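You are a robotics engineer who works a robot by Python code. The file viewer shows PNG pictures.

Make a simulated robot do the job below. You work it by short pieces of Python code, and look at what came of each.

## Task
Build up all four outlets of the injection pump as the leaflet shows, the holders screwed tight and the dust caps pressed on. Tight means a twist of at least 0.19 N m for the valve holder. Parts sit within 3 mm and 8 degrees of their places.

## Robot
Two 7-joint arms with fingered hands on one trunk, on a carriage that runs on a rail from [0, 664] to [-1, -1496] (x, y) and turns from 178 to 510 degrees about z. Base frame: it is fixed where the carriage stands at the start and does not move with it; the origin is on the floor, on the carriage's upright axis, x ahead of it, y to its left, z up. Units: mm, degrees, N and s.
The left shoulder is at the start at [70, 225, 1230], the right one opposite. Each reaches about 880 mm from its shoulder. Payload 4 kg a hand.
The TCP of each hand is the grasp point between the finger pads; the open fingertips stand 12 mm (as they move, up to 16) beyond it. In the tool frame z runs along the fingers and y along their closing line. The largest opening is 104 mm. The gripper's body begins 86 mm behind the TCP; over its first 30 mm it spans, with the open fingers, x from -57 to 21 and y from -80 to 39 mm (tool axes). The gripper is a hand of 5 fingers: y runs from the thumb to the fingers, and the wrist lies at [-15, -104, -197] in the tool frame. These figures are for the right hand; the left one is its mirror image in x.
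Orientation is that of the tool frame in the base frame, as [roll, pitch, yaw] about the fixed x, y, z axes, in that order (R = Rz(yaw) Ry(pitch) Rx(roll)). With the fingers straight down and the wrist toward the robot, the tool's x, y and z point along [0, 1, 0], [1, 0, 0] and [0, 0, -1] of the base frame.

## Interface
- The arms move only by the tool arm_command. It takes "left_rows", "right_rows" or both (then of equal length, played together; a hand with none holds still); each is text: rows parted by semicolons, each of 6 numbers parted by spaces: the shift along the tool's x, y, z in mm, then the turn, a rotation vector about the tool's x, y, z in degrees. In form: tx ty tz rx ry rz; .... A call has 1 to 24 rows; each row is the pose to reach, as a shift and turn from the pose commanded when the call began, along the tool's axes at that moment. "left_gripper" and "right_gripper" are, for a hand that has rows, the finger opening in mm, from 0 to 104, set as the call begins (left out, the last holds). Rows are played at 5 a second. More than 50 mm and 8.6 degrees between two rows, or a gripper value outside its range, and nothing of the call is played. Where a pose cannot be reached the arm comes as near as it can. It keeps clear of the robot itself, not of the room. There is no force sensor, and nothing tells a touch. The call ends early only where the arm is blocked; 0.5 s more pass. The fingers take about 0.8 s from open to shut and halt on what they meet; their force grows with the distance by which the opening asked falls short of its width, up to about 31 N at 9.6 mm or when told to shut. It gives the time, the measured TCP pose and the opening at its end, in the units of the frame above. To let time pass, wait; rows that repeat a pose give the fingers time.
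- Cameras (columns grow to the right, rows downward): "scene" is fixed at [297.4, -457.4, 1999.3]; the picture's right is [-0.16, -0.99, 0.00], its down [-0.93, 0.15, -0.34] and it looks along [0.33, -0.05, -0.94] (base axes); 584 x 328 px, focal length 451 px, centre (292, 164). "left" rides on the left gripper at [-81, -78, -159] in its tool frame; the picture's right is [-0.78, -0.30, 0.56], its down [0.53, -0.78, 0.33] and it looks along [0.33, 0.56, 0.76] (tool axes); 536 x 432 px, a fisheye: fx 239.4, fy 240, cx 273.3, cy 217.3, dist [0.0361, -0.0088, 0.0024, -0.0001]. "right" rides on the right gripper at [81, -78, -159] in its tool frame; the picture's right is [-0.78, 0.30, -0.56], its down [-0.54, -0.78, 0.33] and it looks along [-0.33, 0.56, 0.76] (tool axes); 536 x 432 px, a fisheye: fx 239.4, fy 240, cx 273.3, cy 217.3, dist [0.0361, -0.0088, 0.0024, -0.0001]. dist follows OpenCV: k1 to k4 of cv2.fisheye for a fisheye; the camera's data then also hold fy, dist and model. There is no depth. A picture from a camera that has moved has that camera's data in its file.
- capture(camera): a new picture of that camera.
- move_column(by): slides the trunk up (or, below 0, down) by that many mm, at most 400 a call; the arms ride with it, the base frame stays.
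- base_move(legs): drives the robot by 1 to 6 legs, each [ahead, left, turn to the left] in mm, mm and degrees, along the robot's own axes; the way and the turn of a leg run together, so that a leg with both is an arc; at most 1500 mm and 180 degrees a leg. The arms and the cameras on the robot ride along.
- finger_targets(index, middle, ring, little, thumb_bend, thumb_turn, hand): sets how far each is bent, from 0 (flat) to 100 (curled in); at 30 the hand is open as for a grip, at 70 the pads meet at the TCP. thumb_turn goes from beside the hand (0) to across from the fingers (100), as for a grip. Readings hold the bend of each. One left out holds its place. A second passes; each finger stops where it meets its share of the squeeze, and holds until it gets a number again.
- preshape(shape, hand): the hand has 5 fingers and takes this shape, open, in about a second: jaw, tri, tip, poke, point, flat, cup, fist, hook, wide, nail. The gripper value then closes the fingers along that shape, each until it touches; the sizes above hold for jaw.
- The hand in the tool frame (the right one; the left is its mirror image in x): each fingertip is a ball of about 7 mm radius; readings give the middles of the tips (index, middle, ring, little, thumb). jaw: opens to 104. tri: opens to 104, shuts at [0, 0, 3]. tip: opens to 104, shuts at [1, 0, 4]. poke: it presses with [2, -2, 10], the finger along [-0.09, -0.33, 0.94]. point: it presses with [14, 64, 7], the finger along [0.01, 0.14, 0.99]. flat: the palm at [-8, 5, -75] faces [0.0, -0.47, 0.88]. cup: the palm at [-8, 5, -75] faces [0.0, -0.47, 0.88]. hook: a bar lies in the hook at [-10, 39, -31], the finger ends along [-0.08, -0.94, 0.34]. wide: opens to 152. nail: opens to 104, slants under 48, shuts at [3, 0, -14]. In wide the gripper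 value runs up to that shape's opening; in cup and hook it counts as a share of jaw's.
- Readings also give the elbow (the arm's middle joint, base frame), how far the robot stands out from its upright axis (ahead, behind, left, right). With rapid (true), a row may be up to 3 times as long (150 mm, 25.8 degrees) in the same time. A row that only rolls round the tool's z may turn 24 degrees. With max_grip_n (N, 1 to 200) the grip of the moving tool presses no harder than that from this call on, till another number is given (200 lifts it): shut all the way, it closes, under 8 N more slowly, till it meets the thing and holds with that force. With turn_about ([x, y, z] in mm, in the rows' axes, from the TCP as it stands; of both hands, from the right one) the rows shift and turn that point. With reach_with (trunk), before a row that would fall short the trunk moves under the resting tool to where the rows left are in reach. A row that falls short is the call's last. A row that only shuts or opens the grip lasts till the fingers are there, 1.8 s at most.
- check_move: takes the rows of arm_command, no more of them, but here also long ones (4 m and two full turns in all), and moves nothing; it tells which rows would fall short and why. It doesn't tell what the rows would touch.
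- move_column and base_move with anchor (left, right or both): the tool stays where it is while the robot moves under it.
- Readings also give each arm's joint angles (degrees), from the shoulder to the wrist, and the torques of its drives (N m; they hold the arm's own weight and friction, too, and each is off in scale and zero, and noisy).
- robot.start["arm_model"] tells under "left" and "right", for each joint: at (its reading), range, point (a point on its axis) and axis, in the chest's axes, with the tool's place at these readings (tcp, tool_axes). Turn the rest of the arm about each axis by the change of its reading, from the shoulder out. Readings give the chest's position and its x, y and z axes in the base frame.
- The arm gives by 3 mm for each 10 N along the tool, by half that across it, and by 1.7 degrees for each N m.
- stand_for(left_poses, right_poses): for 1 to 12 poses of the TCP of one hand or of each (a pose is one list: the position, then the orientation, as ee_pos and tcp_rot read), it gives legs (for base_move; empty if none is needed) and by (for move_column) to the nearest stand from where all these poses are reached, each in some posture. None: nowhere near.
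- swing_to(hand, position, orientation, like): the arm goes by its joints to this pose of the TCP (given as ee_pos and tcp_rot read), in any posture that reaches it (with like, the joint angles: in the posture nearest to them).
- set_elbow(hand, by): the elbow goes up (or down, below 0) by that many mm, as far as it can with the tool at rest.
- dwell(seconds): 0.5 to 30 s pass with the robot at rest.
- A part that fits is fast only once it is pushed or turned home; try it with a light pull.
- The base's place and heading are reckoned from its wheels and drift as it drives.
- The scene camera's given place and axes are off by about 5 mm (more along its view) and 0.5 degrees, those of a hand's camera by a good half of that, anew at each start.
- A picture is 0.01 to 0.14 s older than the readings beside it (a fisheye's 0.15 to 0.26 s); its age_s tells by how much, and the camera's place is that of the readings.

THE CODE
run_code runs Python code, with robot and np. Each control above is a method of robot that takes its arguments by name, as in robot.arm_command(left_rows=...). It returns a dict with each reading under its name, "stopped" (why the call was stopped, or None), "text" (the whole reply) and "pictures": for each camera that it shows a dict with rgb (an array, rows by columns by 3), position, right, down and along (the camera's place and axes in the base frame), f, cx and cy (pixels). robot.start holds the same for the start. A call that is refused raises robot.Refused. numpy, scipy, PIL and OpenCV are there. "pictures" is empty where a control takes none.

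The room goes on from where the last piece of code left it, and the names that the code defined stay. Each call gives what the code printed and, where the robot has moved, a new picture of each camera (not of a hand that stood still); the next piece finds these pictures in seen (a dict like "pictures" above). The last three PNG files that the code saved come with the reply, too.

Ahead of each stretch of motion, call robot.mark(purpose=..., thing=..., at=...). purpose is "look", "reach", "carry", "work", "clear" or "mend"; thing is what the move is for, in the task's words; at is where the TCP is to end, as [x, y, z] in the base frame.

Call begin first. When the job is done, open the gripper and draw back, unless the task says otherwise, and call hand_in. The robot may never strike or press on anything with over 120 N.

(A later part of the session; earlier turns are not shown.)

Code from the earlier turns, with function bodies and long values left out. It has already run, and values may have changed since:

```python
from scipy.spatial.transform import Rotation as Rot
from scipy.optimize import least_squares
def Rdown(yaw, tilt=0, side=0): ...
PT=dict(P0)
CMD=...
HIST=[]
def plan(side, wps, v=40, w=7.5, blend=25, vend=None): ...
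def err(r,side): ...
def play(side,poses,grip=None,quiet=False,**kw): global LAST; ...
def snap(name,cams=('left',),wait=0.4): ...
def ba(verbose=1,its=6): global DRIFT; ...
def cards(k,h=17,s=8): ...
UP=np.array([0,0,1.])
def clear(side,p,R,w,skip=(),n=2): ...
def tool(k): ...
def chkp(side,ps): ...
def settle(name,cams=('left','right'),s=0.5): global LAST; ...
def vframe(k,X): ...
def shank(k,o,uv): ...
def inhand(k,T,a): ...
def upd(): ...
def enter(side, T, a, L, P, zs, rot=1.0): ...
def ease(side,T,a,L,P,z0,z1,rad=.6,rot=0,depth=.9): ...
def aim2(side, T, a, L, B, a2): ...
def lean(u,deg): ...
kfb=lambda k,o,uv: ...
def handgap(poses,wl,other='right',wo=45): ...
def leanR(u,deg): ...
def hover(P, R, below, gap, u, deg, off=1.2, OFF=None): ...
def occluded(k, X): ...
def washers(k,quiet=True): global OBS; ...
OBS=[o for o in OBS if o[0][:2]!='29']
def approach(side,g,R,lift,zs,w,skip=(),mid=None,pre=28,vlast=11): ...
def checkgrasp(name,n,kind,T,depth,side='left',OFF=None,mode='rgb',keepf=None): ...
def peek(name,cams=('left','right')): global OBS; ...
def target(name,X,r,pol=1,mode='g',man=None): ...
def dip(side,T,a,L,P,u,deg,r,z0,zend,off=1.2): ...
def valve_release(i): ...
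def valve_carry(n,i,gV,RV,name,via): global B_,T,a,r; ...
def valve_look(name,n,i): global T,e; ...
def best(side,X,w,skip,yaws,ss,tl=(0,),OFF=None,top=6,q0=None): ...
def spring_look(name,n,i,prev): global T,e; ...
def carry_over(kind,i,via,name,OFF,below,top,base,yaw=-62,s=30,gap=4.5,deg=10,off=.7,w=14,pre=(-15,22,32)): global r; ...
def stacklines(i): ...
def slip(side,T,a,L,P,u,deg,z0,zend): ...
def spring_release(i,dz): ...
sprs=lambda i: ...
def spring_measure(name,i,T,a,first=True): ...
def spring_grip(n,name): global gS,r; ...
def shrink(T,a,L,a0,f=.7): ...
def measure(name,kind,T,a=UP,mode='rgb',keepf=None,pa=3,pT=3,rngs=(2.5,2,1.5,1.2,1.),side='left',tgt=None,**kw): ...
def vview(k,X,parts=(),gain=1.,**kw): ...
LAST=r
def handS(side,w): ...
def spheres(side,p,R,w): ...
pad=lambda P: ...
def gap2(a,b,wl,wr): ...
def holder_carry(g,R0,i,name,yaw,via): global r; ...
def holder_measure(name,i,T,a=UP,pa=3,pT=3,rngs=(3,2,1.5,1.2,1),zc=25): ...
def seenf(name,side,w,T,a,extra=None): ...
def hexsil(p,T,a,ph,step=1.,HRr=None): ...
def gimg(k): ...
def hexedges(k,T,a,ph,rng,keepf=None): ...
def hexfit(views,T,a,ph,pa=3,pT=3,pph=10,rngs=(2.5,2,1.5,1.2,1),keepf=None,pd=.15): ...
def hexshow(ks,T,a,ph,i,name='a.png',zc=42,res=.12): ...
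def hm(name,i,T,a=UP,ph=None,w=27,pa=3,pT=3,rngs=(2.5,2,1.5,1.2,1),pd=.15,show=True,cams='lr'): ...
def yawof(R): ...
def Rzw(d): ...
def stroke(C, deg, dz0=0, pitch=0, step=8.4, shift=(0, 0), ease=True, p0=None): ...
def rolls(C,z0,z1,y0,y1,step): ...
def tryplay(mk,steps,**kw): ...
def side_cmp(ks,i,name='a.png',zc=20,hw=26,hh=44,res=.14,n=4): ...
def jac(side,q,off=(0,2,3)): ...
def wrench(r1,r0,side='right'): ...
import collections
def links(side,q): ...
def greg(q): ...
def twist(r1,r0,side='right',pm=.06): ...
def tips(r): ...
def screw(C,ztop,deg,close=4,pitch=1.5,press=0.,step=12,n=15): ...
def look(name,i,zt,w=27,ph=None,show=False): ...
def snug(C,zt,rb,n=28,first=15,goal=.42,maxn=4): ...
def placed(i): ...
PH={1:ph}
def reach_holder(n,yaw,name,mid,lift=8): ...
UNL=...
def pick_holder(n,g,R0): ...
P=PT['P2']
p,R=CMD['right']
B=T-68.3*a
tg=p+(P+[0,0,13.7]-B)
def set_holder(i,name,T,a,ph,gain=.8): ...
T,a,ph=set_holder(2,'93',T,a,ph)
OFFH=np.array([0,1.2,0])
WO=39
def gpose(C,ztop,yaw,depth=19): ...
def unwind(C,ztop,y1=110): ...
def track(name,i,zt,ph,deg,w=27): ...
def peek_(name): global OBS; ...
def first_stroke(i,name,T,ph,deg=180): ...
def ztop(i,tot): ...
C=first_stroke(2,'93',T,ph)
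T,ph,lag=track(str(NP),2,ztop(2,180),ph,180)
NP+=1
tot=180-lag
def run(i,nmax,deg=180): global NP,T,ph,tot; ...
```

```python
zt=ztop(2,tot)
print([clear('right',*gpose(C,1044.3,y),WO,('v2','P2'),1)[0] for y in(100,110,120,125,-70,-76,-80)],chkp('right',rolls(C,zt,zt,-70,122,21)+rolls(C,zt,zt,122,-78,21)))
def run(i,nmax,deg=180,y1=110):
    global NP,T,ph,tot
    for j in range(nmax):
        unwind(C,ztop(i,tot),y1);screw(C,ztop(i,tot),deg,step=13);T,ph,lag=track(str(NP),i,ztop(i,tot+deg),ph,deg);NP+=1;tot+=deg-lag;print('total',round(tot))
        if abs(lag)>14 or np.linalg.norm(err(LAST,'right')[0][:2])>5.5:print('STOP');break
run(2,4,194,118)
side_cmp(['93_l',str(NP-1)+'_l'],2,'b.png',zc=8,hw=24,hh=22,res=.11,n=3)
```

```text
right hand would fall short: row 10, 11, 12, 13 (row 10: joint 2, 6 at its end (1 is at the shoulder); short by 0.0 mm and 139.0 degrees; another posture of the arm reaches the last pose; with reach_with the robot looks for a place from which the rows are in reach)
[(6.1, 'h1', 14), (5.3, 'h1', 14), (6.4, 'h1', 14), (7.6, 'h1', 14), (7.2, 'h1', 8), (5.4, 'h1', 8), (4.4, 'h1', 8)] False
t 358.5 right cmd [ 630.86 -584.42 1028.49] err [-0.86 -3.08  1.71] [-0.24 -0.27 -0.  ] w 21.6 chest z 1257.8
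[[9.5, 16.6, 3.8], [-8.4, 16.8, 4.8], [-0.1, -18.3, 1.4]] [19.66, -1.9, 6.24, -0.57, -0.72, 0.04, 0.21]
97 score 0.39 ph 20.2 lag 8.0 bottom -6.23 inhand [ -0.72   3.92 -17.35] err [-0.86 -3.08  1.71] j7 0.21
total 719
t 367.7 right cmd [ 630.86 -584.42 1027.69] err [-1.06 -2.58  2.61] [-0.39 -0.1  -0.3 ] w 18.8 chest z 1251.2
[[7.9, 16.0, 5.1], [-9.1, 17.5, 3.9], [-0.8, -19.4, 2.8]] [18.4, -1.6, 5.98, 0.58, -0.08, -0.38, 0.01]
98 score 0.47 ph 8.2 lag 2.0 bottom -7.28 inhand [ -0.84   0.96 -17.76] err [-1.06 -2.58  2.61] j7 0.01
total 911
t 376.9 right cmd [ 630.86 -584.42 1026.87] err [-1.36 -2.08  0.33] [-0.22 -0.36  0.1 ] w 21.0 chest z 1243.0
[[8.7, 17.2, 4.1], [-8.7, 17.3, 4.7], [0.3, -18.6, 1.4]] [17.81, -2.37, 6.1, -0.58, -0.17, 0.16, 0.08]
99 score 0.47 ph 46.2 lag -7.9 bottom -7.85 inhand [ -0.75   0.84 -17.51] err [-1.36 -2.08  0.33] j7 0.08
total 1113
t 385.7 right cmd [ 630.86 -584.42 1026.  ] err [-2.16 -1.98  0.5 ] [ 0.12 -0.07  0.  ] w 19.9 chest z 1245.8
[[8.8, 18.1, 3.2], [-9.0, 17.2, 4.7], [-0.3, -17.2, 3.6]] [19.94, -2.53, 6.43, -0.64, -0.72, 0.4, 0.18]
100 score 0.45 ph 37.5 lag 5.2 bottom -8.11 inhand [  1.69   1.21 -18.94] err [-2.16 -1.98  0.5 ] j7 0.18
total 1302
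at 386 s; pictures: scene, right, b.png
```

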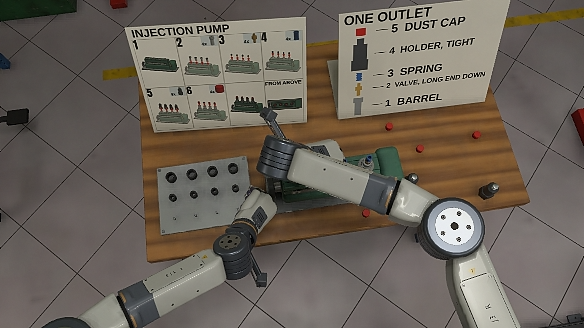

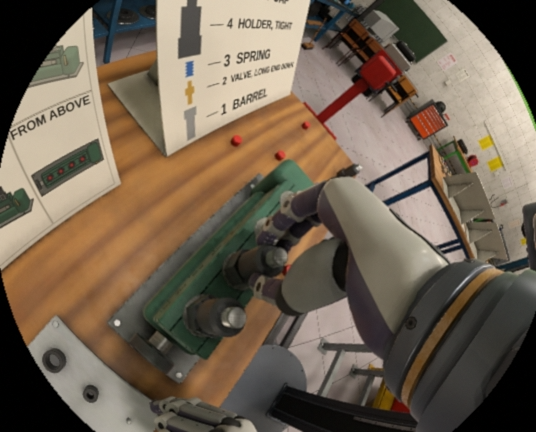

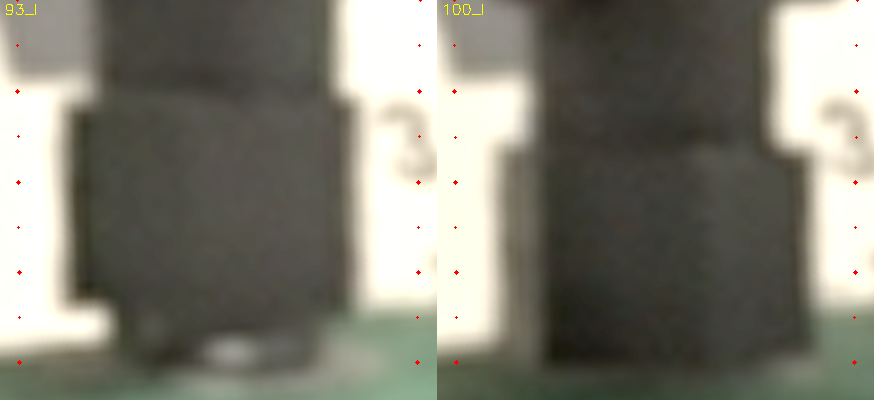

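```python
def rows(side,poses):
    p0,R0=CMD[side];out=[];prev=np.zeros(3)
    for p,R in poses:
        v=np.degrees(Rot.from_matrix(R0.T@R).as_rotvec());n=np.linalg.norm(v)
        if n>90:
            v2=v*(1-360/n)
            if np.linalg.norm(v2-prev)<np.linalg.norm(v-prev):v=v2
        prev=v;out.append(' '.join('%.3f'%x for x in np.concatenate([R0.T@(p-p0),v])))
    return '; '.join(out)
def gfit(extra=()):
    global GM
    G=collections.defaultdict(list)
    for x in list(UNL)+list(extra):
        if 197>x['time']>190 or 198<x['time']<201.5:continue
        G[tuple(np.round(np.array(x['right_joint angles'])/1.5).astype(int))].append(x)
    Q=np.array([np.mean([x['right_joint angles'] for x in v],0) for v in G.values()]);Tq=np.array([np.mean([x['right_joint torques'] for x in v],0) for v in G.values()]);n=np.array([len(v) for v in G.values()])
    Y=np.array([greg(q) for q in Q]);sg=np.sqrt(np.array([.17,.24,.12,.13,.02,.02,.02])**2/n[:,None]+np.array([.15,.15,.1,.1,.04,.04,.015])**2)
    def f(x):return np.r_[(((Y@x[:28])*(1+x[28:35])+x[35:]-Tq)/sg).ravel(),x[:28]/np.tile([30,3,3,3],7),x[28:35]/.05,x[35:]/np.array([1,1,.5,.5,.1,.1,.1])]
    s=least_squares(f,np.zeros(42),loss='soft_l1');GM=s.x;e=(Y@GM[:28])*(1+GM[28:35])+GM[35:]-Tq
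    print(len(Q),'rms',np.round(e.std(0),3),'scale',GM[28:35],'zero',GM[35:]);return Q,e
def gmod(q):return (greg(q)@GM[:28])*(1+GM[28:35])+GM[35:]
def atw(r):return twist(r,{'right_joint torques':gmod(np.array(r['right_joint angles']))})
Q,e=gfit()
print(np.round(np.c_[Q[:,6],e[:,4:]],2))
for h in HIST:
    if 298<h[2]['time']<308.5 or h[2]['time']>330:print(h[2]['time'],round(yawof(h[1][1])),h[2]['right_gripper_width'],end=' ');atw(h[2])
```

```text
26 rms [0.26 0.35 0.12 0.21 0.03 0.04 0.03] scale [-0.02  0.05 -0.01 -0.11  0.03  0.01  0.  ] zero [ 0.48 -0.74  0.78  0.11  0.06 -0.1   0.09]
[[ 18.28  -0.04  -0.03   0.02]
 [-77.83  -0.     0.     0.  ]
 [-77.19  -0.01   0.01   0.01]
 [-77.02   0.     0.01   0.01]
 [-77.5   -0.01   0.01   0.01]
 [-74.1    0.01   0.01  -0.01]
 [-75.1    0.     0.03  -0.01]
 [120.1    0.01   0.03   0.03]
 [ 42.8    0.07  -0.05  -0.07]
 [-76.     0.03  -0.02   0.01]
 [-75.7   -0.02  -0.02  -0.05]
 [-76.3   -0.     0.08  -0.04]
 [-77.2   -0.03   0.03  -0.03]
 [-77.5    0.03  -0.03   0.  ]
 [-77.4   -0.03  -0.04  -0.02]
 [ 71.2    0.01  -0.     0.04]
 [ 88.1    0.    -0.01   0.01]
 [ 98.7    0.02  -0.01  -0.  ]
 [ 18.4   -0.03   0.06  -0.  ]
 [ 18.4   -0.07   0.01   0.06]
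 [-78.     0.01  -0.03  -0.04]
 [-78.6    0.01  -0.01  -0.06]
 [-87.8   -0.     0.05  -0.01]
 [-87.7    0.01  -0.04   0.02]
 [-87.3    0.01   0.1   -0.01]
 [-86.8   -0.01  -0.03  -0.03]]
298.7 10 20.5 F tool [ 0.7  0.9 -1.3] M [-0.01  0.01] cw twist -0.01 +- 0.05 d [ 1.12 -0.59  0.62 -0.28 -0.18  0.24  0.03] res [-0.24  0.36  0.1   0.13 -0.02  0.    0.  ]
299.4 4 19.6 F tool [-1.1  0.7 -2.1] M [0.   0.03] cw twist -0.01 +- 0.05 d [ 1.15  0.66  0.73 -0.9  -0.32 -0.14 -0.03] res [ 0.2   0.15 -0.2   0.3  -0.04  0.01  0.01]
300.1 -2 19.5 F tool [-2.6  0.5 -2.1] M [-0.01  0.02] cw twist 0.09 +- 0.05 d [ 1.58  1.3  -0.07 -1.19 -0.32 -0.58 -0.  ] res [-0.32  0.39  0.1   0.26 -0.05 -0.    0.  ]
300.8 -8 19.1 F tool [-2.7 -0.1 -0.4] M [-0.02  0.02] cw twist 0.31 +- 0.05 d [ 0.02  1.1  -0.51 -1.05  0.03 -0.81  0.14] res [ 0.11  0.53 -0.12  0.33 -0.03  0.02  0.01]
302.8 -8 42.5 F tool [0.1 0.1 0.1] M [-0.01  0.  ] cw twist -0.01 +- 0.05 d [ 0.02 -0.39 -0.05 -0.12 -0.    0.01 -0.01] res [-0.07  0.35  0.03  0.11 -0.01  0.01  0.  ]
305.4 -23 18.9 F tool [-0.8  1.7 -2.4] M [-0.01  0.01] cw twist 0.11 +- 0.05 d [ 1.8   0.85  0.24 -1.16 -0.52 -0.34  0.09] res [-0.16  0.41  0.07  0.22 -0.02  0.    0.  ]
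306.0 -27 18.6 F tool [-1.7  1.2 -3.2] M [-0.   -0.03] cw twist 0.27 +- 0.05 d [ 1.46  1.91  0.47 -0.62 -0.54 -0.64  0.21] res [ 0.42 -0.36 -0.15 -0.35  0.06  0.02 -0.01]
306.6 -31 18.4 F tool [-1.5  0.9 -2.5] M [ 0.02 -0.01] cw twist 0.29 +- 0.05 d [ 1.33  1.91  0.27 -0.5  -0.31 -0.55  0.23] res [ 0.06 -0.63 -0.05 -0.27  0.01 -0.02 -0.  ]
307.4 -35 18.8 F tool [-8.8 -3.2 -3.8] M [-0.01 -0.  ] cw twist 0.10 +- 0.05 d [ 0.49  0.93 -0.42  0.74  0.8  -1.81 -0.24] res [-0.09  0.2   0.08  0.03 -0.    0.   -0.  ]
308.2 -39 9.3 F tool [ -4.1 -10.8  -1.1] M [0.   0.04] cw twist 0.06 +- 0.05 d [-1.8  -5.11  1.52  3.16  2.29 -0.12 -0.24] res [-0.11  0.3  -0.05  0.45 -0.05 -0.01  0.01]
332.6 -70 19.7 F tool [-3.7 -1.4  0.4] M [-0.01 -0.  ] cw twist 0.06 +- 0.05 d [-1.53 -1.14  0.14  0.58  0.7  -0.53 -0.11] res [ 0.4   0.34 -0.21  0.09  0.04  0.02  0.  ]
335.6 110 39.6 F tool [0.  0.2 0.2] M [-0.01 -0.01] cw twist 0.05 +- 0.05 d [-0.01 -0.06 -0.15  0.13 -0.01  0.03  0.04] res [-0.14 -0.02  0.09 -0.12  0.01 -0.01 -0.  ]
340.7 -70 19.8 F tool [ 0.1 -2.7 -0.6] M [0.01 0.02] cw twist 0.02 +- 0.05 d [ 0.08 -1.75  0.72  0.51  0.37  0.3  -0.02] res [ 0.03  0.14 -0.1   0.22 -0.01  0.    0.  ]
344.5 110 39.3 F tool [0.2 0.3 0. ] M [-0.04 -0.02] cw twist 0.06 +- 0.05 d [ 0.26 -0.27 -0.2   0.3  -0.01  0.01  0.06] res [-0.33  0.13  0.19 -0.24  0.04 -0.01 -0.01]
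349.8 -70 20.1 F tool [-0.5 -1.6 -0.5] M [-0.01  0.01] cw twist -0.07 +- 0.05 d [-0.2  -1.41  0.51  0.29  0.26  0.1  -0.1 ] res [ 0.2   0.38 -0.14  0.26  0.01  0.01  0.  ]
353.4 118 39.7 F tool [ 0.2 -0.1 -0.3] M [-0. -0.] cw twist -0.00 +- 0.05 d [ 0.03  0.02  0.24  0.02  0.   -0.05  0.01] res [ 0.13  0.04 -0.18 -0.01  0.02  0.01 -0.  ]
358.5 -76 21.6 F tool [ 2.4 -1.8 -1.1] M [-0.    0.01] cw twist 0.10 +- 0.05 d [ 0.8  -1.16  0.87 -0.2  -0.2   0.53  0.14] res [ 0.24  0.32 -0.17  0.25  0.02  0.01  0.  ]
362.4 118 39.6 F tool [-0.3  0.4  0.2] M [-0.03 -0.01] cw twist -0.03 +- 0.05 d [ 0.14 -0.62 -0.05  0.23 -0.01  0.04 -0.02] res [-0.21  0.33  0.05 -0.11  0.04  0.   -0.01]
367.7 -76 18.8 F tool [-1.1 -2.1 -0.1] M [ 0.01 -0.  ] cw twist -0.00 +- 0.05 d [-0.48 -0.85  0.64  0.84  0.44  0.11 -0.06] res [ 0.16 -0.46 -0.2  -0.17  0.01 -0.   -0.  ]
371.6 118 39.9 F tool [ 0.3  0.1 -0. ] M [-0.02  0.  ] cw twist -0.01 +- 0.05 d [ 0.2  -0.67 -0.19 -0.19 -0.01 -0.1   0.01] res [-0.26  0.65  0.14  0.24  0.01  0.02 -0.  ]
376.9 -76 21.0 F tool [ 1.3 -2.8  1.5] M [0.01 0.03] cw twist 0.05 +- 0.05 d [-1.07 -1.91  0.74  0.05  0.35  0.65  0.01] res [ 0.32  0.4  -0.28  0.49  0.    0.02  0.01]
380.9 118 38.4 F tool [-0.1  0.1 -0.3] M [-0.02 -0.  ] cw twist 0.03 +- 0.05 d [ 0.22 -0.24  0.11  0.05  0.01  0.03  0.03] res [-0.06  0.19 -0.03 -0.04  0.02  0.   -0.  ]
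385.7 -76 19.9 F tool [ 3.4 -3.1 -1.2] M [-0.02 -0.  ] cw twist 0.02 +- 0.05 d [ 1.09 -2.07  1.06  0.05 -0.21  0.89  0.11] res [ 0.15  0.5  -0.01  0.18  0.02  0.02  0.  ]
at 386 s; pictures: none, as the robot has not moved
```

```python
def tighten(i,goal=.27,maxn=9):
    zt=PT['P%d'%i][2]+59.2;tw=0;out=[]
    robot.mark(purpose='work',thing='valve holder',at=list(CMD['right'][0]))
    for j in range(maxn):
        y=yawof(CMD['right'][1])-(8 if tw<.1 else 6 if tw<.2 else 4);r=play('right',[gpose(C,zt,y)],quiet=True);e=err(r,'right')[0];print(round(y),tips(r),e,end=' ');tw=atw(r);out.append(tw)
        th=r['right_fingertips'][4]
        if th[0]>3 or th[1]>-13 or np.linalg.norm(e[:2]-[-1,-1])>4.5:print('grip yields');break
        if tw>goal:break
    return out
def last_stroke(i,deg,y1=118):
    global NP,T,ph,tot
    unwind(C,ztop(i,tot),y1);r=screw(C,ztop(i,tot),deg,step=13,n=21);tw=atw(r);T,ph,lag=track(str(NP),i,ztop(i,tot+deg),ph,deg);NP+=1;tot+=deg-lag;print('total',round(tot));return tw
def confirm(i):
    global NP,T,ph,tot,LAST
    LAST=robot.dwell(seconds=.5);tw=atw(LAST);T,p2,lag=track(str(NP),i,PT['P%d'%i][2]+59.2,ph,0);NP+=1;tot+=(ph-p2+10)%60-10;ph=p2;print('total',round(tot),tips(LAST));return tw
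tw=last_stroke(2,100)
if tw<.2 and np.linalg.norm(err(LAST,'right')[0][:2])<5:tighten(2);confirm(2)
```

```text
t 393.5 right cmd [ 630.   -585.95 1025.58] err [-1.3  -0.75  0.02] [ 0.16 -0.16  0.1 ] w 19.7 chest z 1238.3
[[9.1, 15.4, 3.8], [-9.5, 17.8, 3.1], [-1.4, -17.5, 2.4]] [17.87, -1.78, 8.06, 0.09, -0.24, 0.44, 0.13]
F tool [ 1.2 -1.2 -0.3] M [-0.02 -0.01] cw twist 0.05 +- 0.05 d [ 0.25 -1.11 -0.02  0.66  0.28  0.07  0.06] res [-0.4   0.45  0.2   0.    0.01  0.01 -0.  ]
101 score 0.56 ph 6.2 lag 8.8 bottom -9.07 inhand [ -0.28   1.07 -17.91] err [-1.3  -0.75  0.02] j7 0.13
total 1393
10 [[9.1, 15.4, 3.8], [-9.5, 17.8, 3.1], [-1.4, -17.5, 2.4]] [-1.16 -0.71 -0.03] F tool [1.6 0.5 0.1] M [0.01 0.02] cw twist 0.04 +- 0.05 d [ 0.31 -0.89  0.27  0.09  0.16  0.37  0.1 ] res [-0.34  0.06  0.12  0.2  -0.05 -0.02  0.  ]
2 [[9.6, 17.4, 3.9], [-9.3, 17.1, 4.0], [-1.4, -17.5, 2.4]] [-1.25 -0.98  0.07] F tool [ 1.2 -1.5 -1.7] M [-0.02  0.02] cw twist 0.07 +- 0.05 d [ 0.65 -1.45  0.88  0.34  0.23  0.17  0.08] res [-0.03  0.64 -0.05  0.28 -0.03  0.03  0.01]
-6 [[8.9, 15.5, 4.1], [-9.3, 17.1, 4.0], [-1.4, -17.5, 2.4]] [-1.15 -0.84  0.07] F tool [ 1.3 -0.7 -1.5] M [0.01 0.04] cw twist 0.02 +- 0.05 d [ 0.64 -0.93  1.03 -0.01  0.14  0.31  0.06] res [ 0.04  0.13 -0.15  0.4  -0.07 -0.    0.01]
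-14 [[8.9, 15.5, 4.1], [-7.9, 16.6, 4.2], [-1.5, -18.5, 1.9]] [-1.38 -1.21  0.77] F tool [ 1.7 -2.1 -0.3] M [-0.    0.02] cw twist 0.20 +- 0.05 d [-0.25 -1.46  0.66  0.53  0.46  0.29  0.19] res [ 0.04  0.17 -0.09  0.24 -0.03  0.    0.01]
-20 [[8.9, 15.5, 4.1], [-7.9, 16.6, 4.2], [-2.5, -18.1, 1.4]] [-1.32 -0.83  0.67] F tool [ 1.5 -2.1 -0.1] M [-0.02  0.01] cw twist 0.21 +- 0.05 d [-0.19 -1.75  0.43  0.5   0.41  0.23  0.18] res [-0.1   0.54  0.05  0.18 -0.01  0.02  0.  ]
-24 [[8.9, 15.5, 4.1], [-7.9, 16.6, 4.2], [-1.2, -17.7, 1.3]] [-1.25 -1.11  0.67] F tool [ 0.9 -2.4  0. ] M [0.01 0.02] cw twist 0.27 +- 0.05 d [-0.61 -0.98  0.53  0.43  0.54  0.12  0.21] res [ 0.16 -0.06 -0.17  0.22 -0.03 -0.    0.01]
F tool [ 0.2 -2.8  0.1] M [0.02 0.  ] cw twist 0.20 +- 0.05 d [-0.43 -0.61  0.17  0.9   0.59  0.06  0.14] res [-0.15 -0.37  0.06 -0.09 -0.01 -0.02 -0.  ]
102 score 0.46 ph 28.3 lag 22.1 bottom -8.62 inhand [  0.05   0.5  -18.72] err [-1.45 -1.41  0.67] j7 0.21
total 1431 [[8.9, 15.5, 4.1], [-7.9, 16.6, 4.2], [-1.2, -17.7, 1.3]]
at 397 s; pictures: scene, right
```

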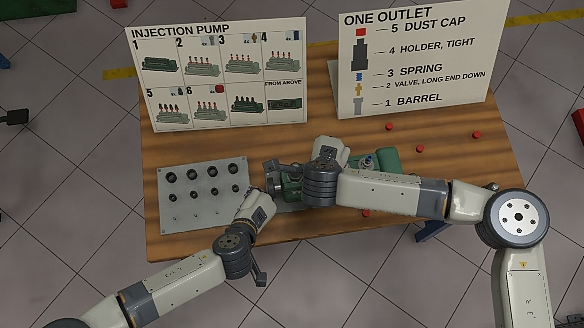

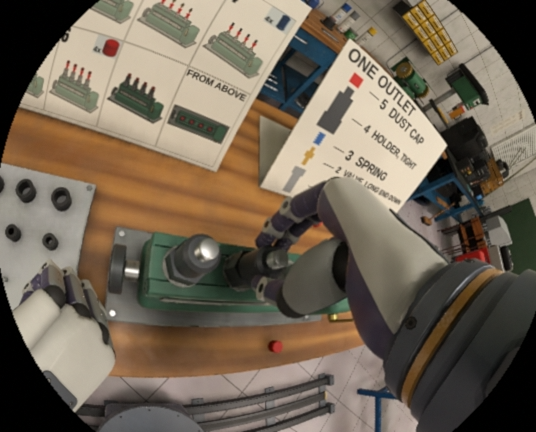

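```python
def tighten(i,goal=.3,maxn=9,tw=0):
    zt=PT['P%d'%i][2]+59.2;out=[]
    robot.mark(purpose='work',thing='valve holder',at=list(CMD['right'][0]))
    for j in range(maxn):
        y=yawof(CMD['right'][1])-(9 if tw<.12 else 7 if tw<.2 else 5);r=play('right',[gpose(C,zt,y)],quiet=True);e=err(r,'right')[0];print(round(y),tips(r),e,end=' ');tw=atw(r);out.append(tw)
        th=r['right_fingertips'][4]
        if th[0]>3 or th[0]<-4.5 or th[1]>-13 or np.linalg.norm(e[:2]-[-1,-1])>4.5:print('grip yields');break
        if tw>goal:break
    return out
tighten(2,maxn=3,tw=.23);confirm(2)
```

```text
-29 [[8.9, 15.5, 4.1], [-7.9, 16.6, 4.2], [-0.4, -17.9, 1.7]] [-1.4  -1.5   0.85] F tool [ 0.9 -2.5 -0.3] M [-0.02  0.  ] cw twist 0.33 +- 0.05 d [-0.43 -1.62  0.62  0.42  0.43  0.08  0.25] res [ 0.23  0.53 -0.09  0.16  0.01  0.03  0.  ]
F tool [-0.1 -3.8  0.4] M [0.02 0.02] cw twist 0.22 +- 0.05 d [-0.72 -1.12  0.18  1.1   0.87  0.09  0.13] res [-0.27 -0.29  0.07  0.05 -0.04 -0.03  0.  ]
103 score 0.48 ph 24.6 lag -3.8 bottom -8.86 inhand [  0.01   0.64 -18.67] err [-1.5  -1.6   0.65] j7 0.2
total 1434 [[8.9, 15.5, 4.1], [-7.9, 16.6, 4.2], [-0.9, -17.8, 3.4]]
at 398 s; pictures: scene, right
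```

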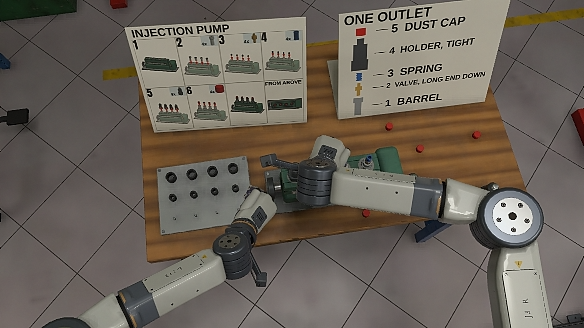

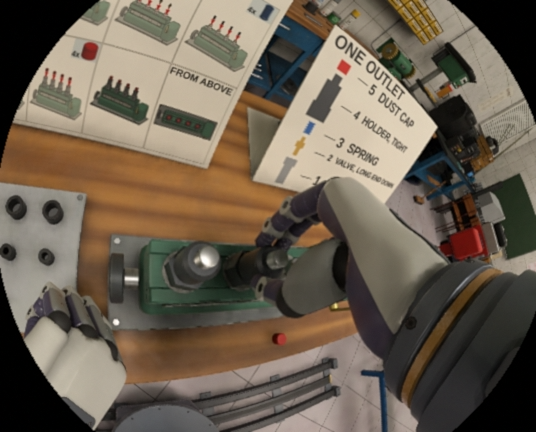

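```python
tighten(2,goal=.38,maxn=2,tw=.3);confirm(2)
```

```text
-34 [[8.9, 15.5, 4.1], [-7.8, 18.5, 3.7], [-0.9, -17.8, 3.4]] [-1.45 -1.09  0.83] F tool [-0.  -4.1  0.6] M [-0.    0.02] cw twist 0.36 +- 0.05 d [-1.3  -1.73  0.46  0.9   0.93  0.03  0.22] res [ 0.19  0.17 -0.15  0.22 -0.01  0.01  0.01]
-39 [[7.7, 10.7, 1.7], [-10.2, 13.8, 1.6], [15.3, 2.3, -4.3]] [ 5.69 -1.47 -0.37] F tool [ -7.  -12.1  -1.3] M [0.   0.01] cw twist 0.03 +- 0.05 d [-1.69 -4.14  0.36  3.99  2.71 -0.63 -0.36] res [-0.65  0.16  0.34  0.09 -0.05 -0.03 -0.  ]
grip yields
F tool [ -9.6 -12.7  -0.4] M [0.02 0.  ] cw twist 0.12 +- 0.05 d [-2.93 -2.9  -0.1   4.39  3.1  -1.14 -0.38] res [-0.36 -0.55  0.13 -0.14 -0.03 -0.03 -0.  ]
104 score 0.52 ph 21.7 lag -2.8 bottom -8.85 inhand [ -3.87  -3.74 -19.37] err [ 5.19 -2.17 -0.37] j7 -0.31
total 1437 [[7.7, 11.4, 3.2], [-9.1, 14.2, 3.4], [14.1, 4.8, -5.1]]
at 400 s; pictures: scene, right
```

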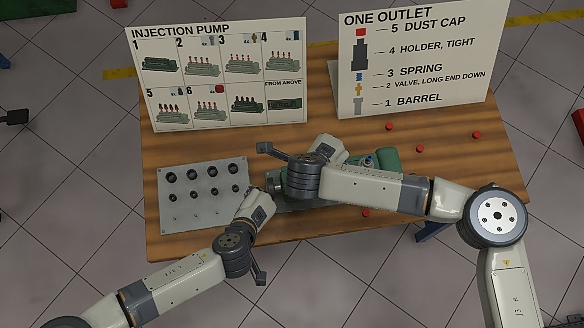

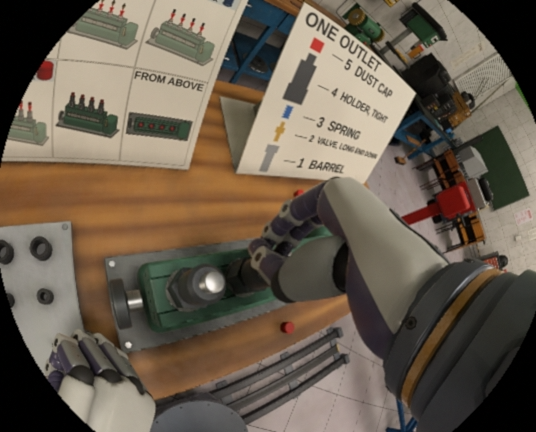

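```python
p,R=CMD['right'];tg=p+[29,-1,48]
robot.mark(purpose='clear',thing='valve holder',at=list(tg))
r=play('right',[(p+d,R) for d in([7,0,3],[16,-1,10],[25,-1,22],[29,-1,36],[29,-1,48])]);print(tips(r));atw(r)
T,p2,lag=track(str(NP),2,PT['P2'][2]+59.2,ph,0,w=5);hexshow([str(NP)+'_l',str(NP)+'_r'],T,UP,p2,2);NP+=1;PH[2]=p2;placed(2)
```

```text
t 401.8 right cmd [ 659.21 -585.83 1073.67] err [-1.71 -1.47  1.43] [-0.16  0.13 -0.2 ] w 0.0 chest z 1236.8
[[8.1, 5.7, 4.1], [-9.5, -0.5, 2.4], [0.8, -1.6, 0.5]]
F tool [0.3 0.3 0.6] M [-0.01 -0.  ] cw twist 0.03 +- 0.05 d [-0.32 -0.06 -0.14 -0.13 -0.03  0.03  0.03] res [ 0.05  0.14 -0.01  0.04  0.01  0.01  0.  ]
105 score 0.54 ph 22.6 lag 0.9 bottom -8.73 inhand [-18.52 -21.12  29.07] err [-1.71 -1.47  1.43] j7 0.1
at 402 s; pictures: scene, right, a.png
```

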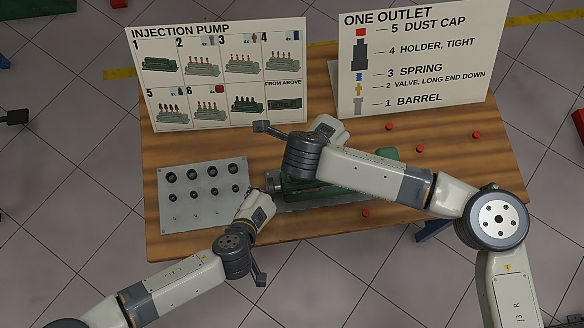

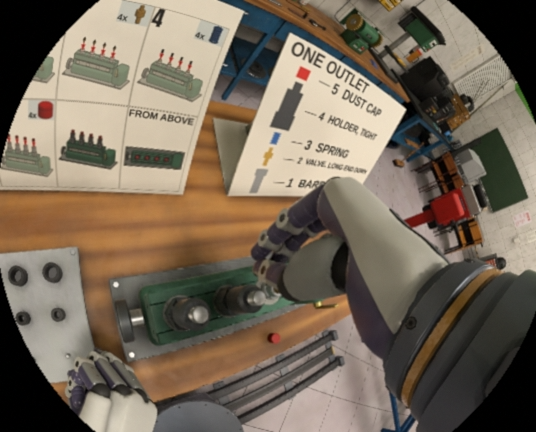

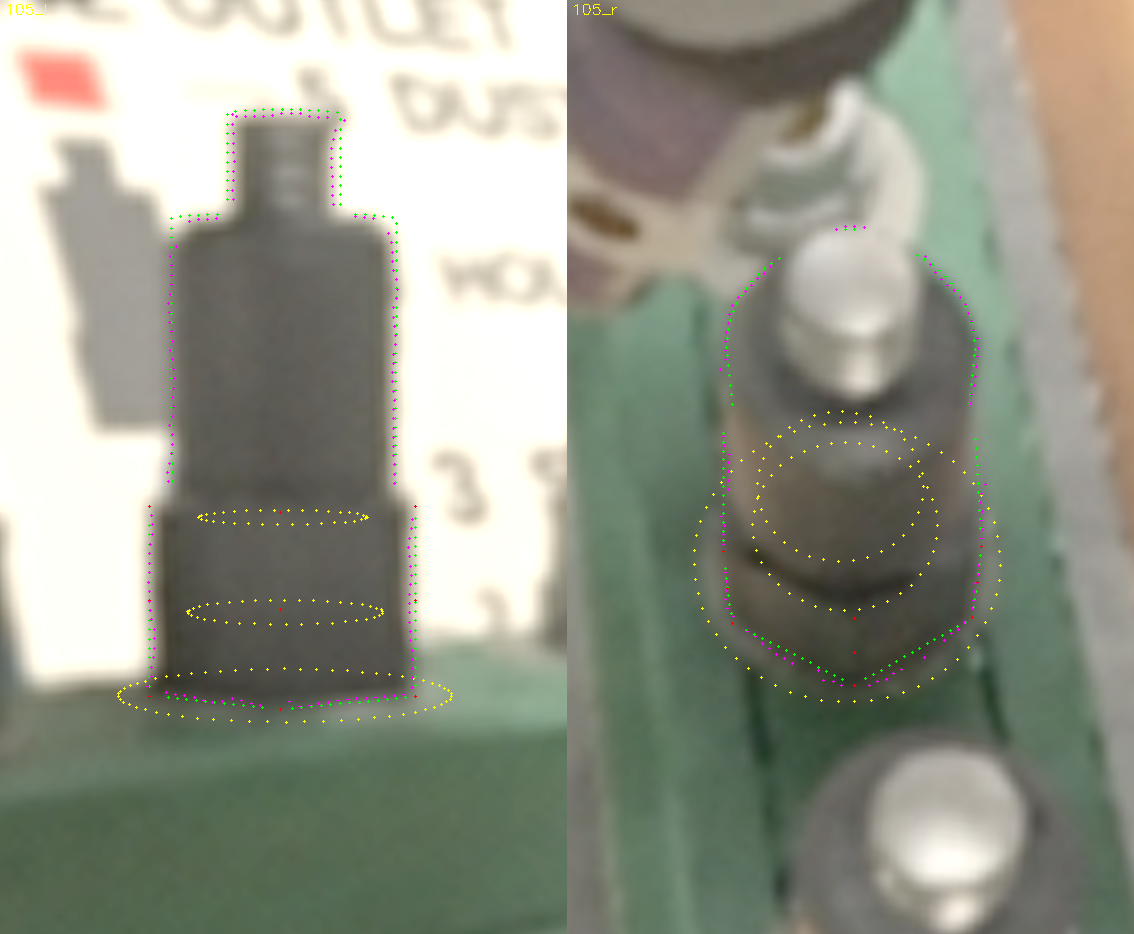

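```python
g,R0,ph=reach_holder('H2',-12,'106',[[635,-700,1078],[598,-822,1035]],lift=0);NP=107
```

```text
11 [(19.1, 'v2'), (38.5, 'v2'), (44.4, 'v4'), (38.7, 'v4'), (52.2, 'v4'), (62.3, 'gov'), (46.2, 'gov'), (28.0, 'gov'), (27.0, 'gov'), (17.6, 'H2'), (12.5, 'H2')] 137
every row is in reach
t 404.5 right cmd [ 594.67 -827.48  945.7 ] err [-2.07 -1.42  2.  ] [-0.25  0.26  0.1 ] w 41.0 chest z 1232.1
score 0.5291048316334565 seen-map [-1.24  0.18  0.  ] ph 23.798445954178135 tool-cmd [-2.59 -1.14  1.81] e [ 1.36  1.31 -1.8 ]
at 405 s; pictures: scene, right, a.png
```

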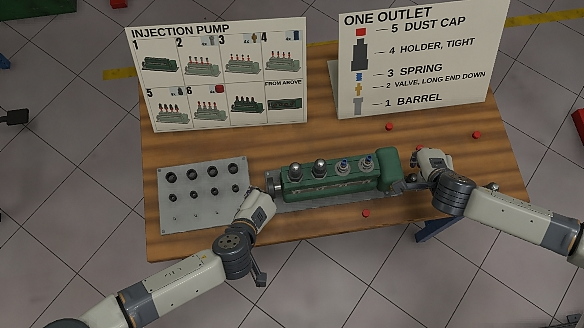

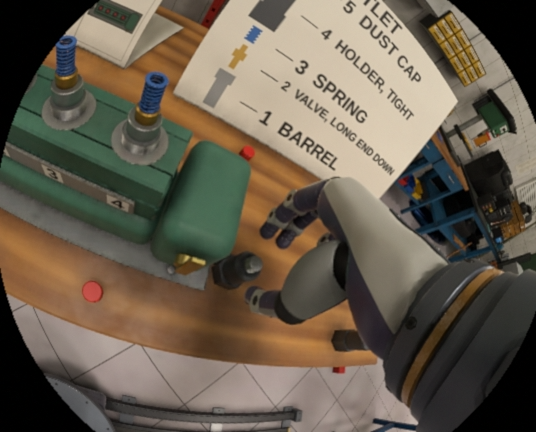

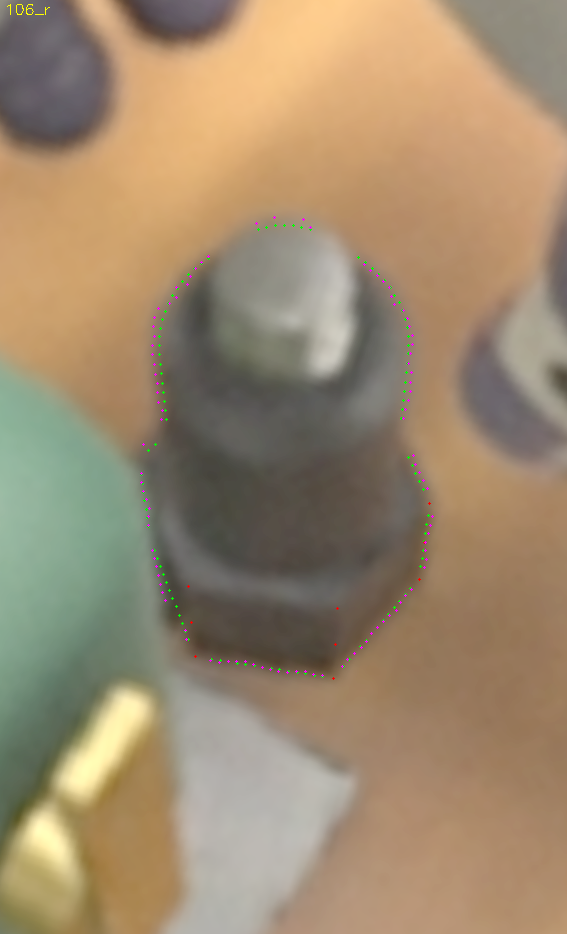

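```python
pick_holder('H2',g-[0,0,1],R0)
Tg=holder_carry(g,R0,3,'107',112,[(g+[0,-2,45],R0,16),(g+[0,-4,125],Rdown(10),36),([615,-790,1100],Rdown(60),40)])
T,a,ph=hm('107',3,Tg,UP,None);NP=108
```

```text
t 406.5 right cmd [ 596.03 -826.17  908.7 ] err [-2.53  0.57  0.7 ] [-0.25  0.26  0.1 ] w 41.0 chest z 1232.1
t 408.6 right cmd [ 596.03 -826.17  908.7 ] err [-2.33  0.47  0.4 ] [-0.25  0.26  0.1 ] w 19.4 chest z 1232.1
[[10.1, 15.1, 4.1], [-9.1, 18.4, 3.6], [0.0, -18.2, 2.7]]
23 (23.1, 'gov', 5, 0) [(5.5, 'plate'), (16.8, 'plate'), (19.8, 'gov'), (20.4, 'gov'), (20.9, 'gov'), (20.9, 'gov'), (17.1, 'gov'), (26.1, 'gov'), (35.7, 'gov'), (45.1, 'gov'), (52.5, 'upper'), (61.4, 'upper'), (59.1, 'P4'), (50.5, 'P4'), (32.9, 'v4'), (21.5, 'v4'), (20.3, 'v4'), (19.2, 'v4'), (18.1, 'v3'), (16.8, 'v3'), (14.9, 'v3'), (9.9, 'v3'), (6.1, 'v3')] 171
every row is in reach
t 413.8 right cmd [ 630.08 -646.63 1081.9 ] err [-0.88 -0.97  2.1 ] [ 0.06  0.13 -0.2 ] w 19.0 chest z 1223.6
[[8.4, 14.0, 3.8], [-9.1, 18.4, 3.6], [-24.8, -3.9, -66.7], [-36.9, -6.0, -69.8], [-1.6, -18.9, 3.9]] [94.3, 17.7, -87.7, 47.8, 127.3, -89.7, -80.4] ["right joints allow a turn about the tool's z of: [230.0, -20.0]"]
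[8, 4] 0 2
[(np.float64(0.43), 6), (np.float64(0.42), 6), (np.float64(0.42), 6), (np.float64(0.41), 28), (np.float64(0.4), 28), (np.float64(0.39), 30)]
score 0.43 ph 5.6 tilt [-1.6   1.44] bottom-P [ 2.48  0.13 48.54] top-P [  0.57   1.85 116.79] 
 sd [0.18 0.35 0.13 0.4  0.29 1.23] dr [-0.01  0.01  0.05] inhand [ -1.92   3.52 -19.87] [1.   1.97] tool-cmd [-0.21 -0.59  0.47]
at 414 s; pictures: scene, right, a.png
```

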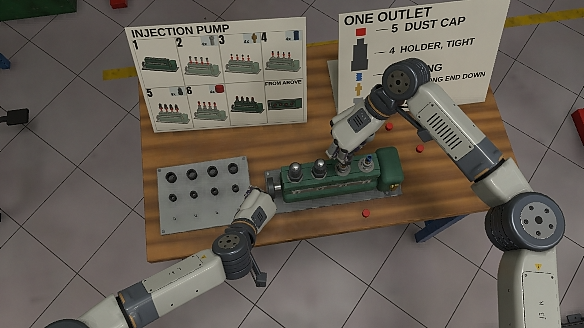

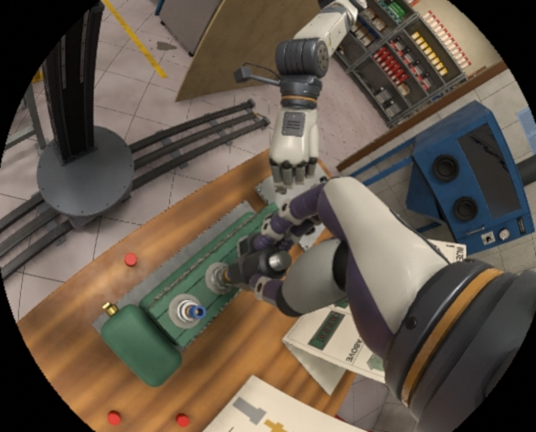

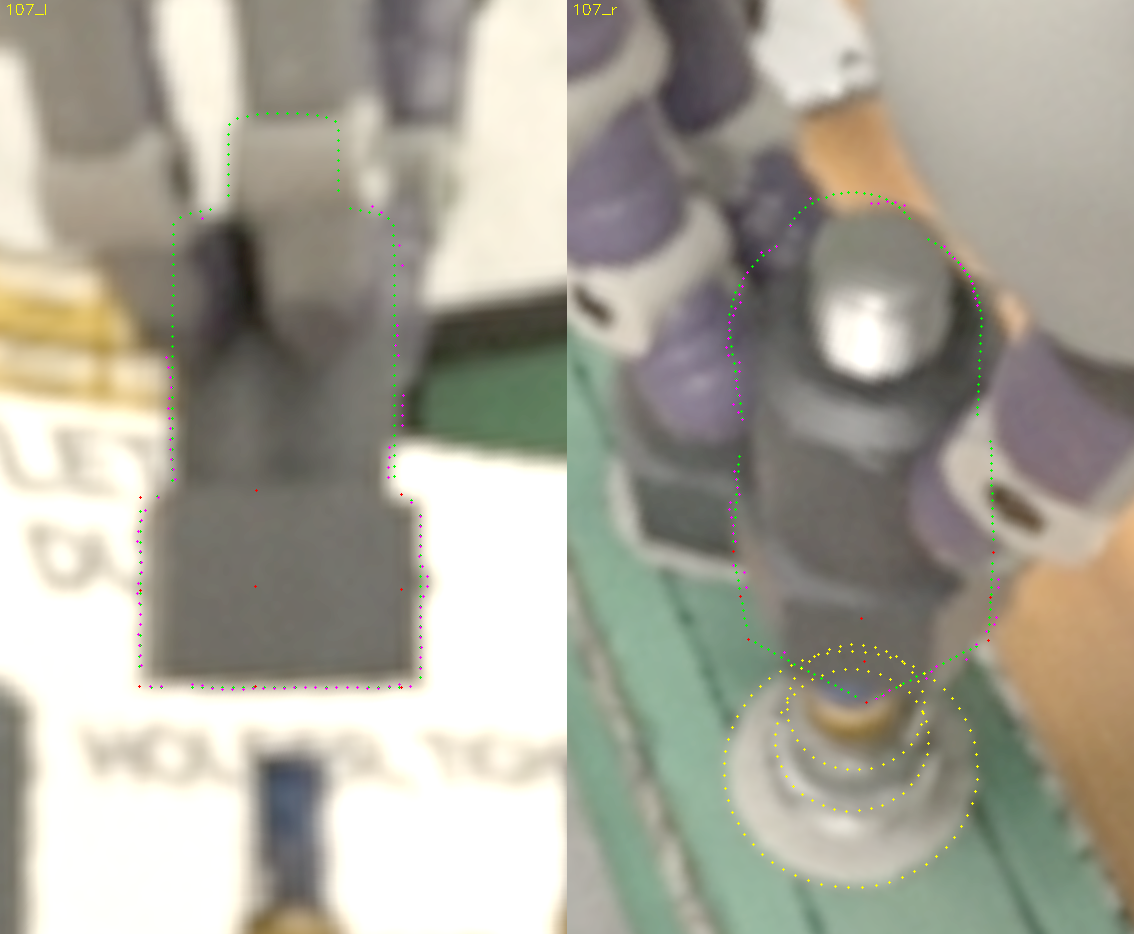

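```python
def hm2(name,i,T,ph,a=UP,w=27,pa=1.5,sp=2.,show=True):
    kf=seenf(name,'right',w,T,a);ks=[name+'_l',name+'_r'];res=[];d,U,V=vframe(ks[1],T)
    for s in(-sp,0,sp,2*sp):
      for s2 in(-sp,0,sp):
        o=hexfit(ks,T+s*U+s2*np.cross(UP,U),a,ph,pa,3,4,(1.8,1.5,1.2,1),kf);res.append((hexfit.score,o,hexfit.E))
    P=PT['P%d'%i];res.sort(key=lambda s:-s[0])
    for s in res[:4]:print('%.3f'%s[0],s[1][0]-68.3*s[1][1]-P,s[1][1][:2]*57.3,round(s[1][2],1))
    sc,(T,a,ph),hexfit.E=res[0];ih=inhand(name+'_r',T,a);print('inhand',ih[0],ih[1][:2]*57.3,'tool-cmd',tool(name+'_r')[0]-CMD['right'][0])
    if show:hexshow(ks,T,a,ph,i)
    return T,a,ph
T,a,ph=hm2('107',3,Tg,27.8)
```

```text
0.443 [ 4.39 -0.8  48.76] [-1.64  0.11] 28.7
0.442 [ 4.39 -0.8  48.73] [-1.64  0.15] 28.7
0.442 [ 4.37 -0.8  48.74] [-1.63  0.12] 28.9
0.439 [ 4.4  -0.8  48.74] [-1.65  0.14] 28.8
inhand [ -2.71   0.49 -20.11] [1.54 0.75] tool-cmd [-0.21 -0.59  0.47]
at 414 s; pictures: a.png
```

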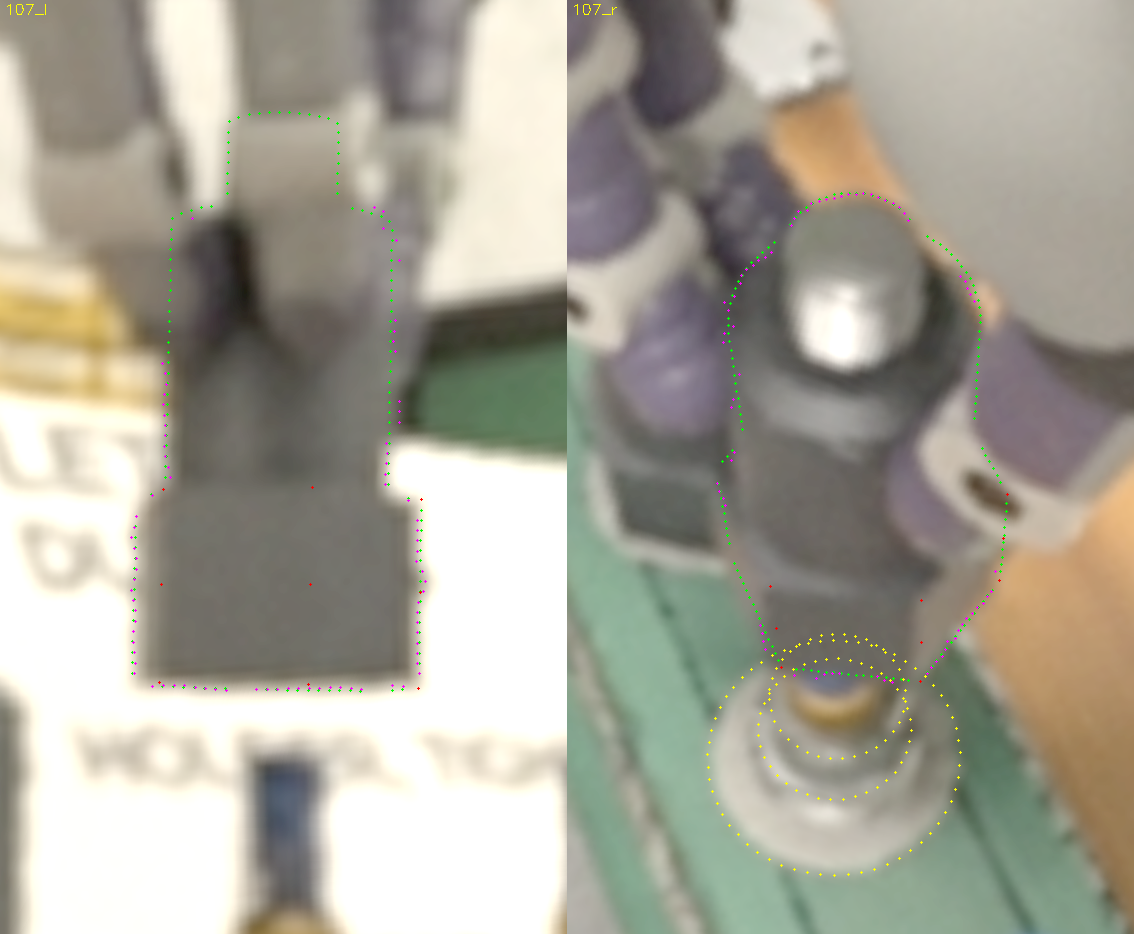

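```python
def lower_holder(i,name,T,a,ph):
    P=PT['P%d'%i];p,R=CMD['right'];B=T-68.3*a;tg=p+(P+[0,0,13.7]-B)
    robot.mark(purpose='carry',thing='valve holder',at=list(tg-[0,0,17]))
    r=play('right',plan('right',[(tg+[0,0,30],R,6),(tg,R,9)],blend=2));settle(name);washers(name+'_l');washers(name+'_r');ba(0)
    return hm2(name,i,P+[0,0,13.7]+68.3*a,ph,a,sp=1.3)
T,a,ph=lower_holder(3,'108',T,a,ph);NP=109
```

```text
t 415.9 right cmd [ 625.69 -645.83 1046.84] err [-1.29  0.03  0.66] [ 0.02  0.22 -0.3 ] w 19.1 chest z 1223.6
0.462 [-1.2   1.32 13.23] [-0.77 -0.19] 24.8
0.461 [-1.2   1.33 13.25] [-0.8  -0.19] 24.8
0.460 [-1.2   1.37 13.35] [-0.82 -0.3 ] 24.7
0.459 [-1.2   1.33 13.26] [-0.77 -0.2 ] 24.8
inhand [ -3.46   0.71 -19.21] [0.93 0.1 ] tool-cmd [-1.02 -0.14  0.93]
at 416 s; pictures: scene, right, a.png
```

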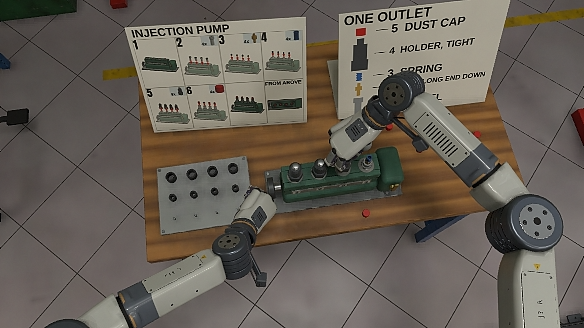

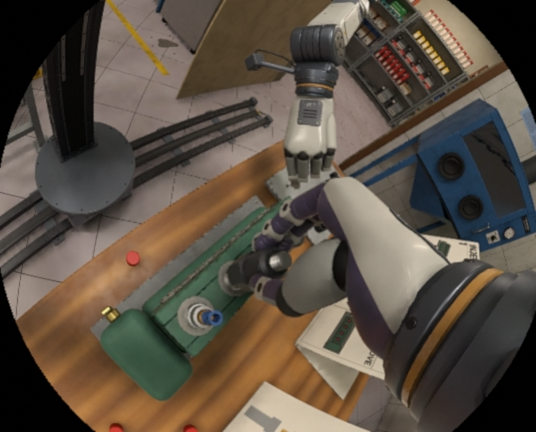

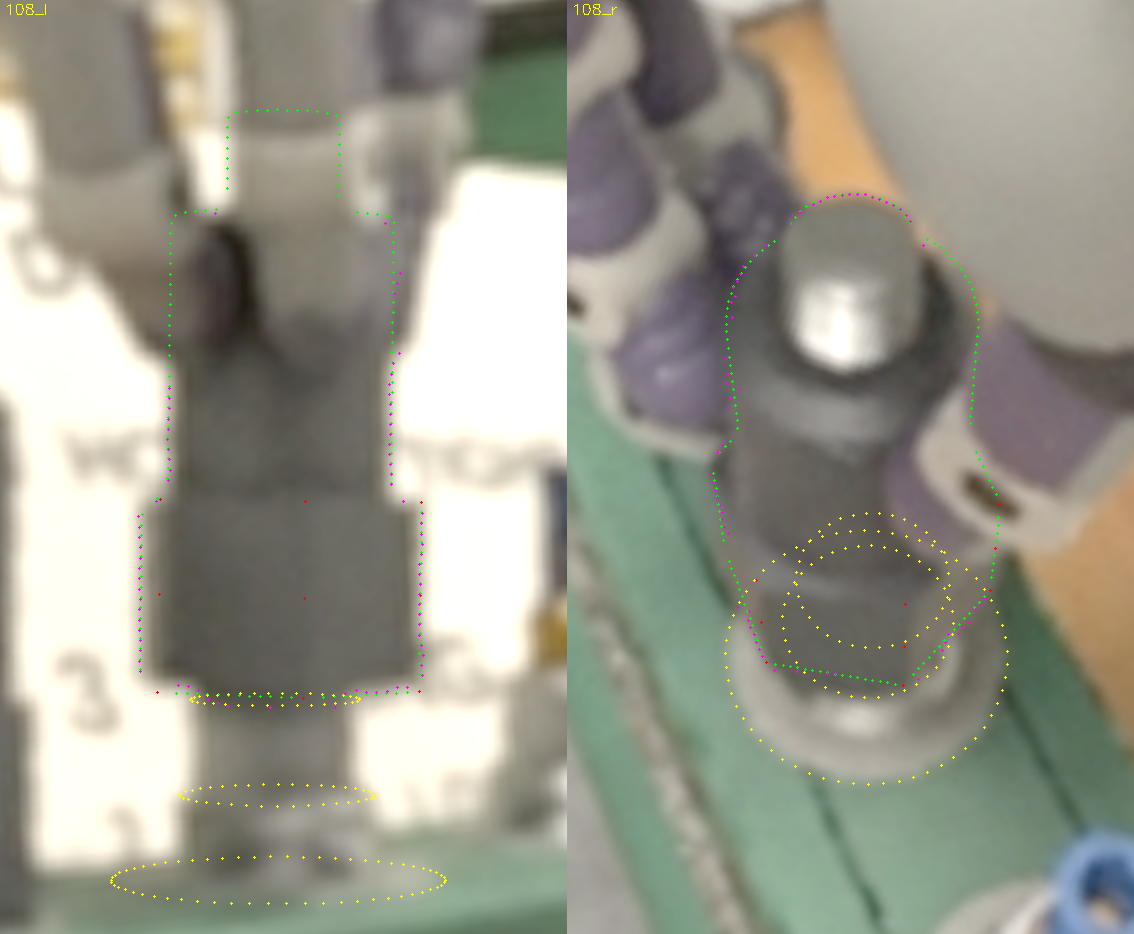

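```python
T,a,ph=set_holder(3,'109',T,a,ph);NP=110
```

```text
t 417.9 right cmd [ 626.65 -646.88 1028.61] err [-0.65 -0.62  1.99] [ 0.09  0.04 -0.3 ] w 19.1 chest z 1223.7
score 0.49 ph 27.7 tilt [0.15 0.79] bottom-P [-0.15  0.04 -4.99] top-P [ 0.03  0.98 63.3 ] 
 sd [0.19 0.24 0.19 0.27 0.23 1.02] dr [ 0.13 -0.06 -0.11] inhand [ -4.66   1.2  -18.39] [-0.47  0.74] tool-cmd [-0.71 -0.06  1.78]
[[8.1, 14.3, 4.5], [-9.6, 18.2, 4.0], [-1.6, -18.9, 3.9]] [18.45, -0.7, 5.68, 1.08, 0.91, -0.41, 0.1]
at 418 s; pictures: scene, right, a.png
```

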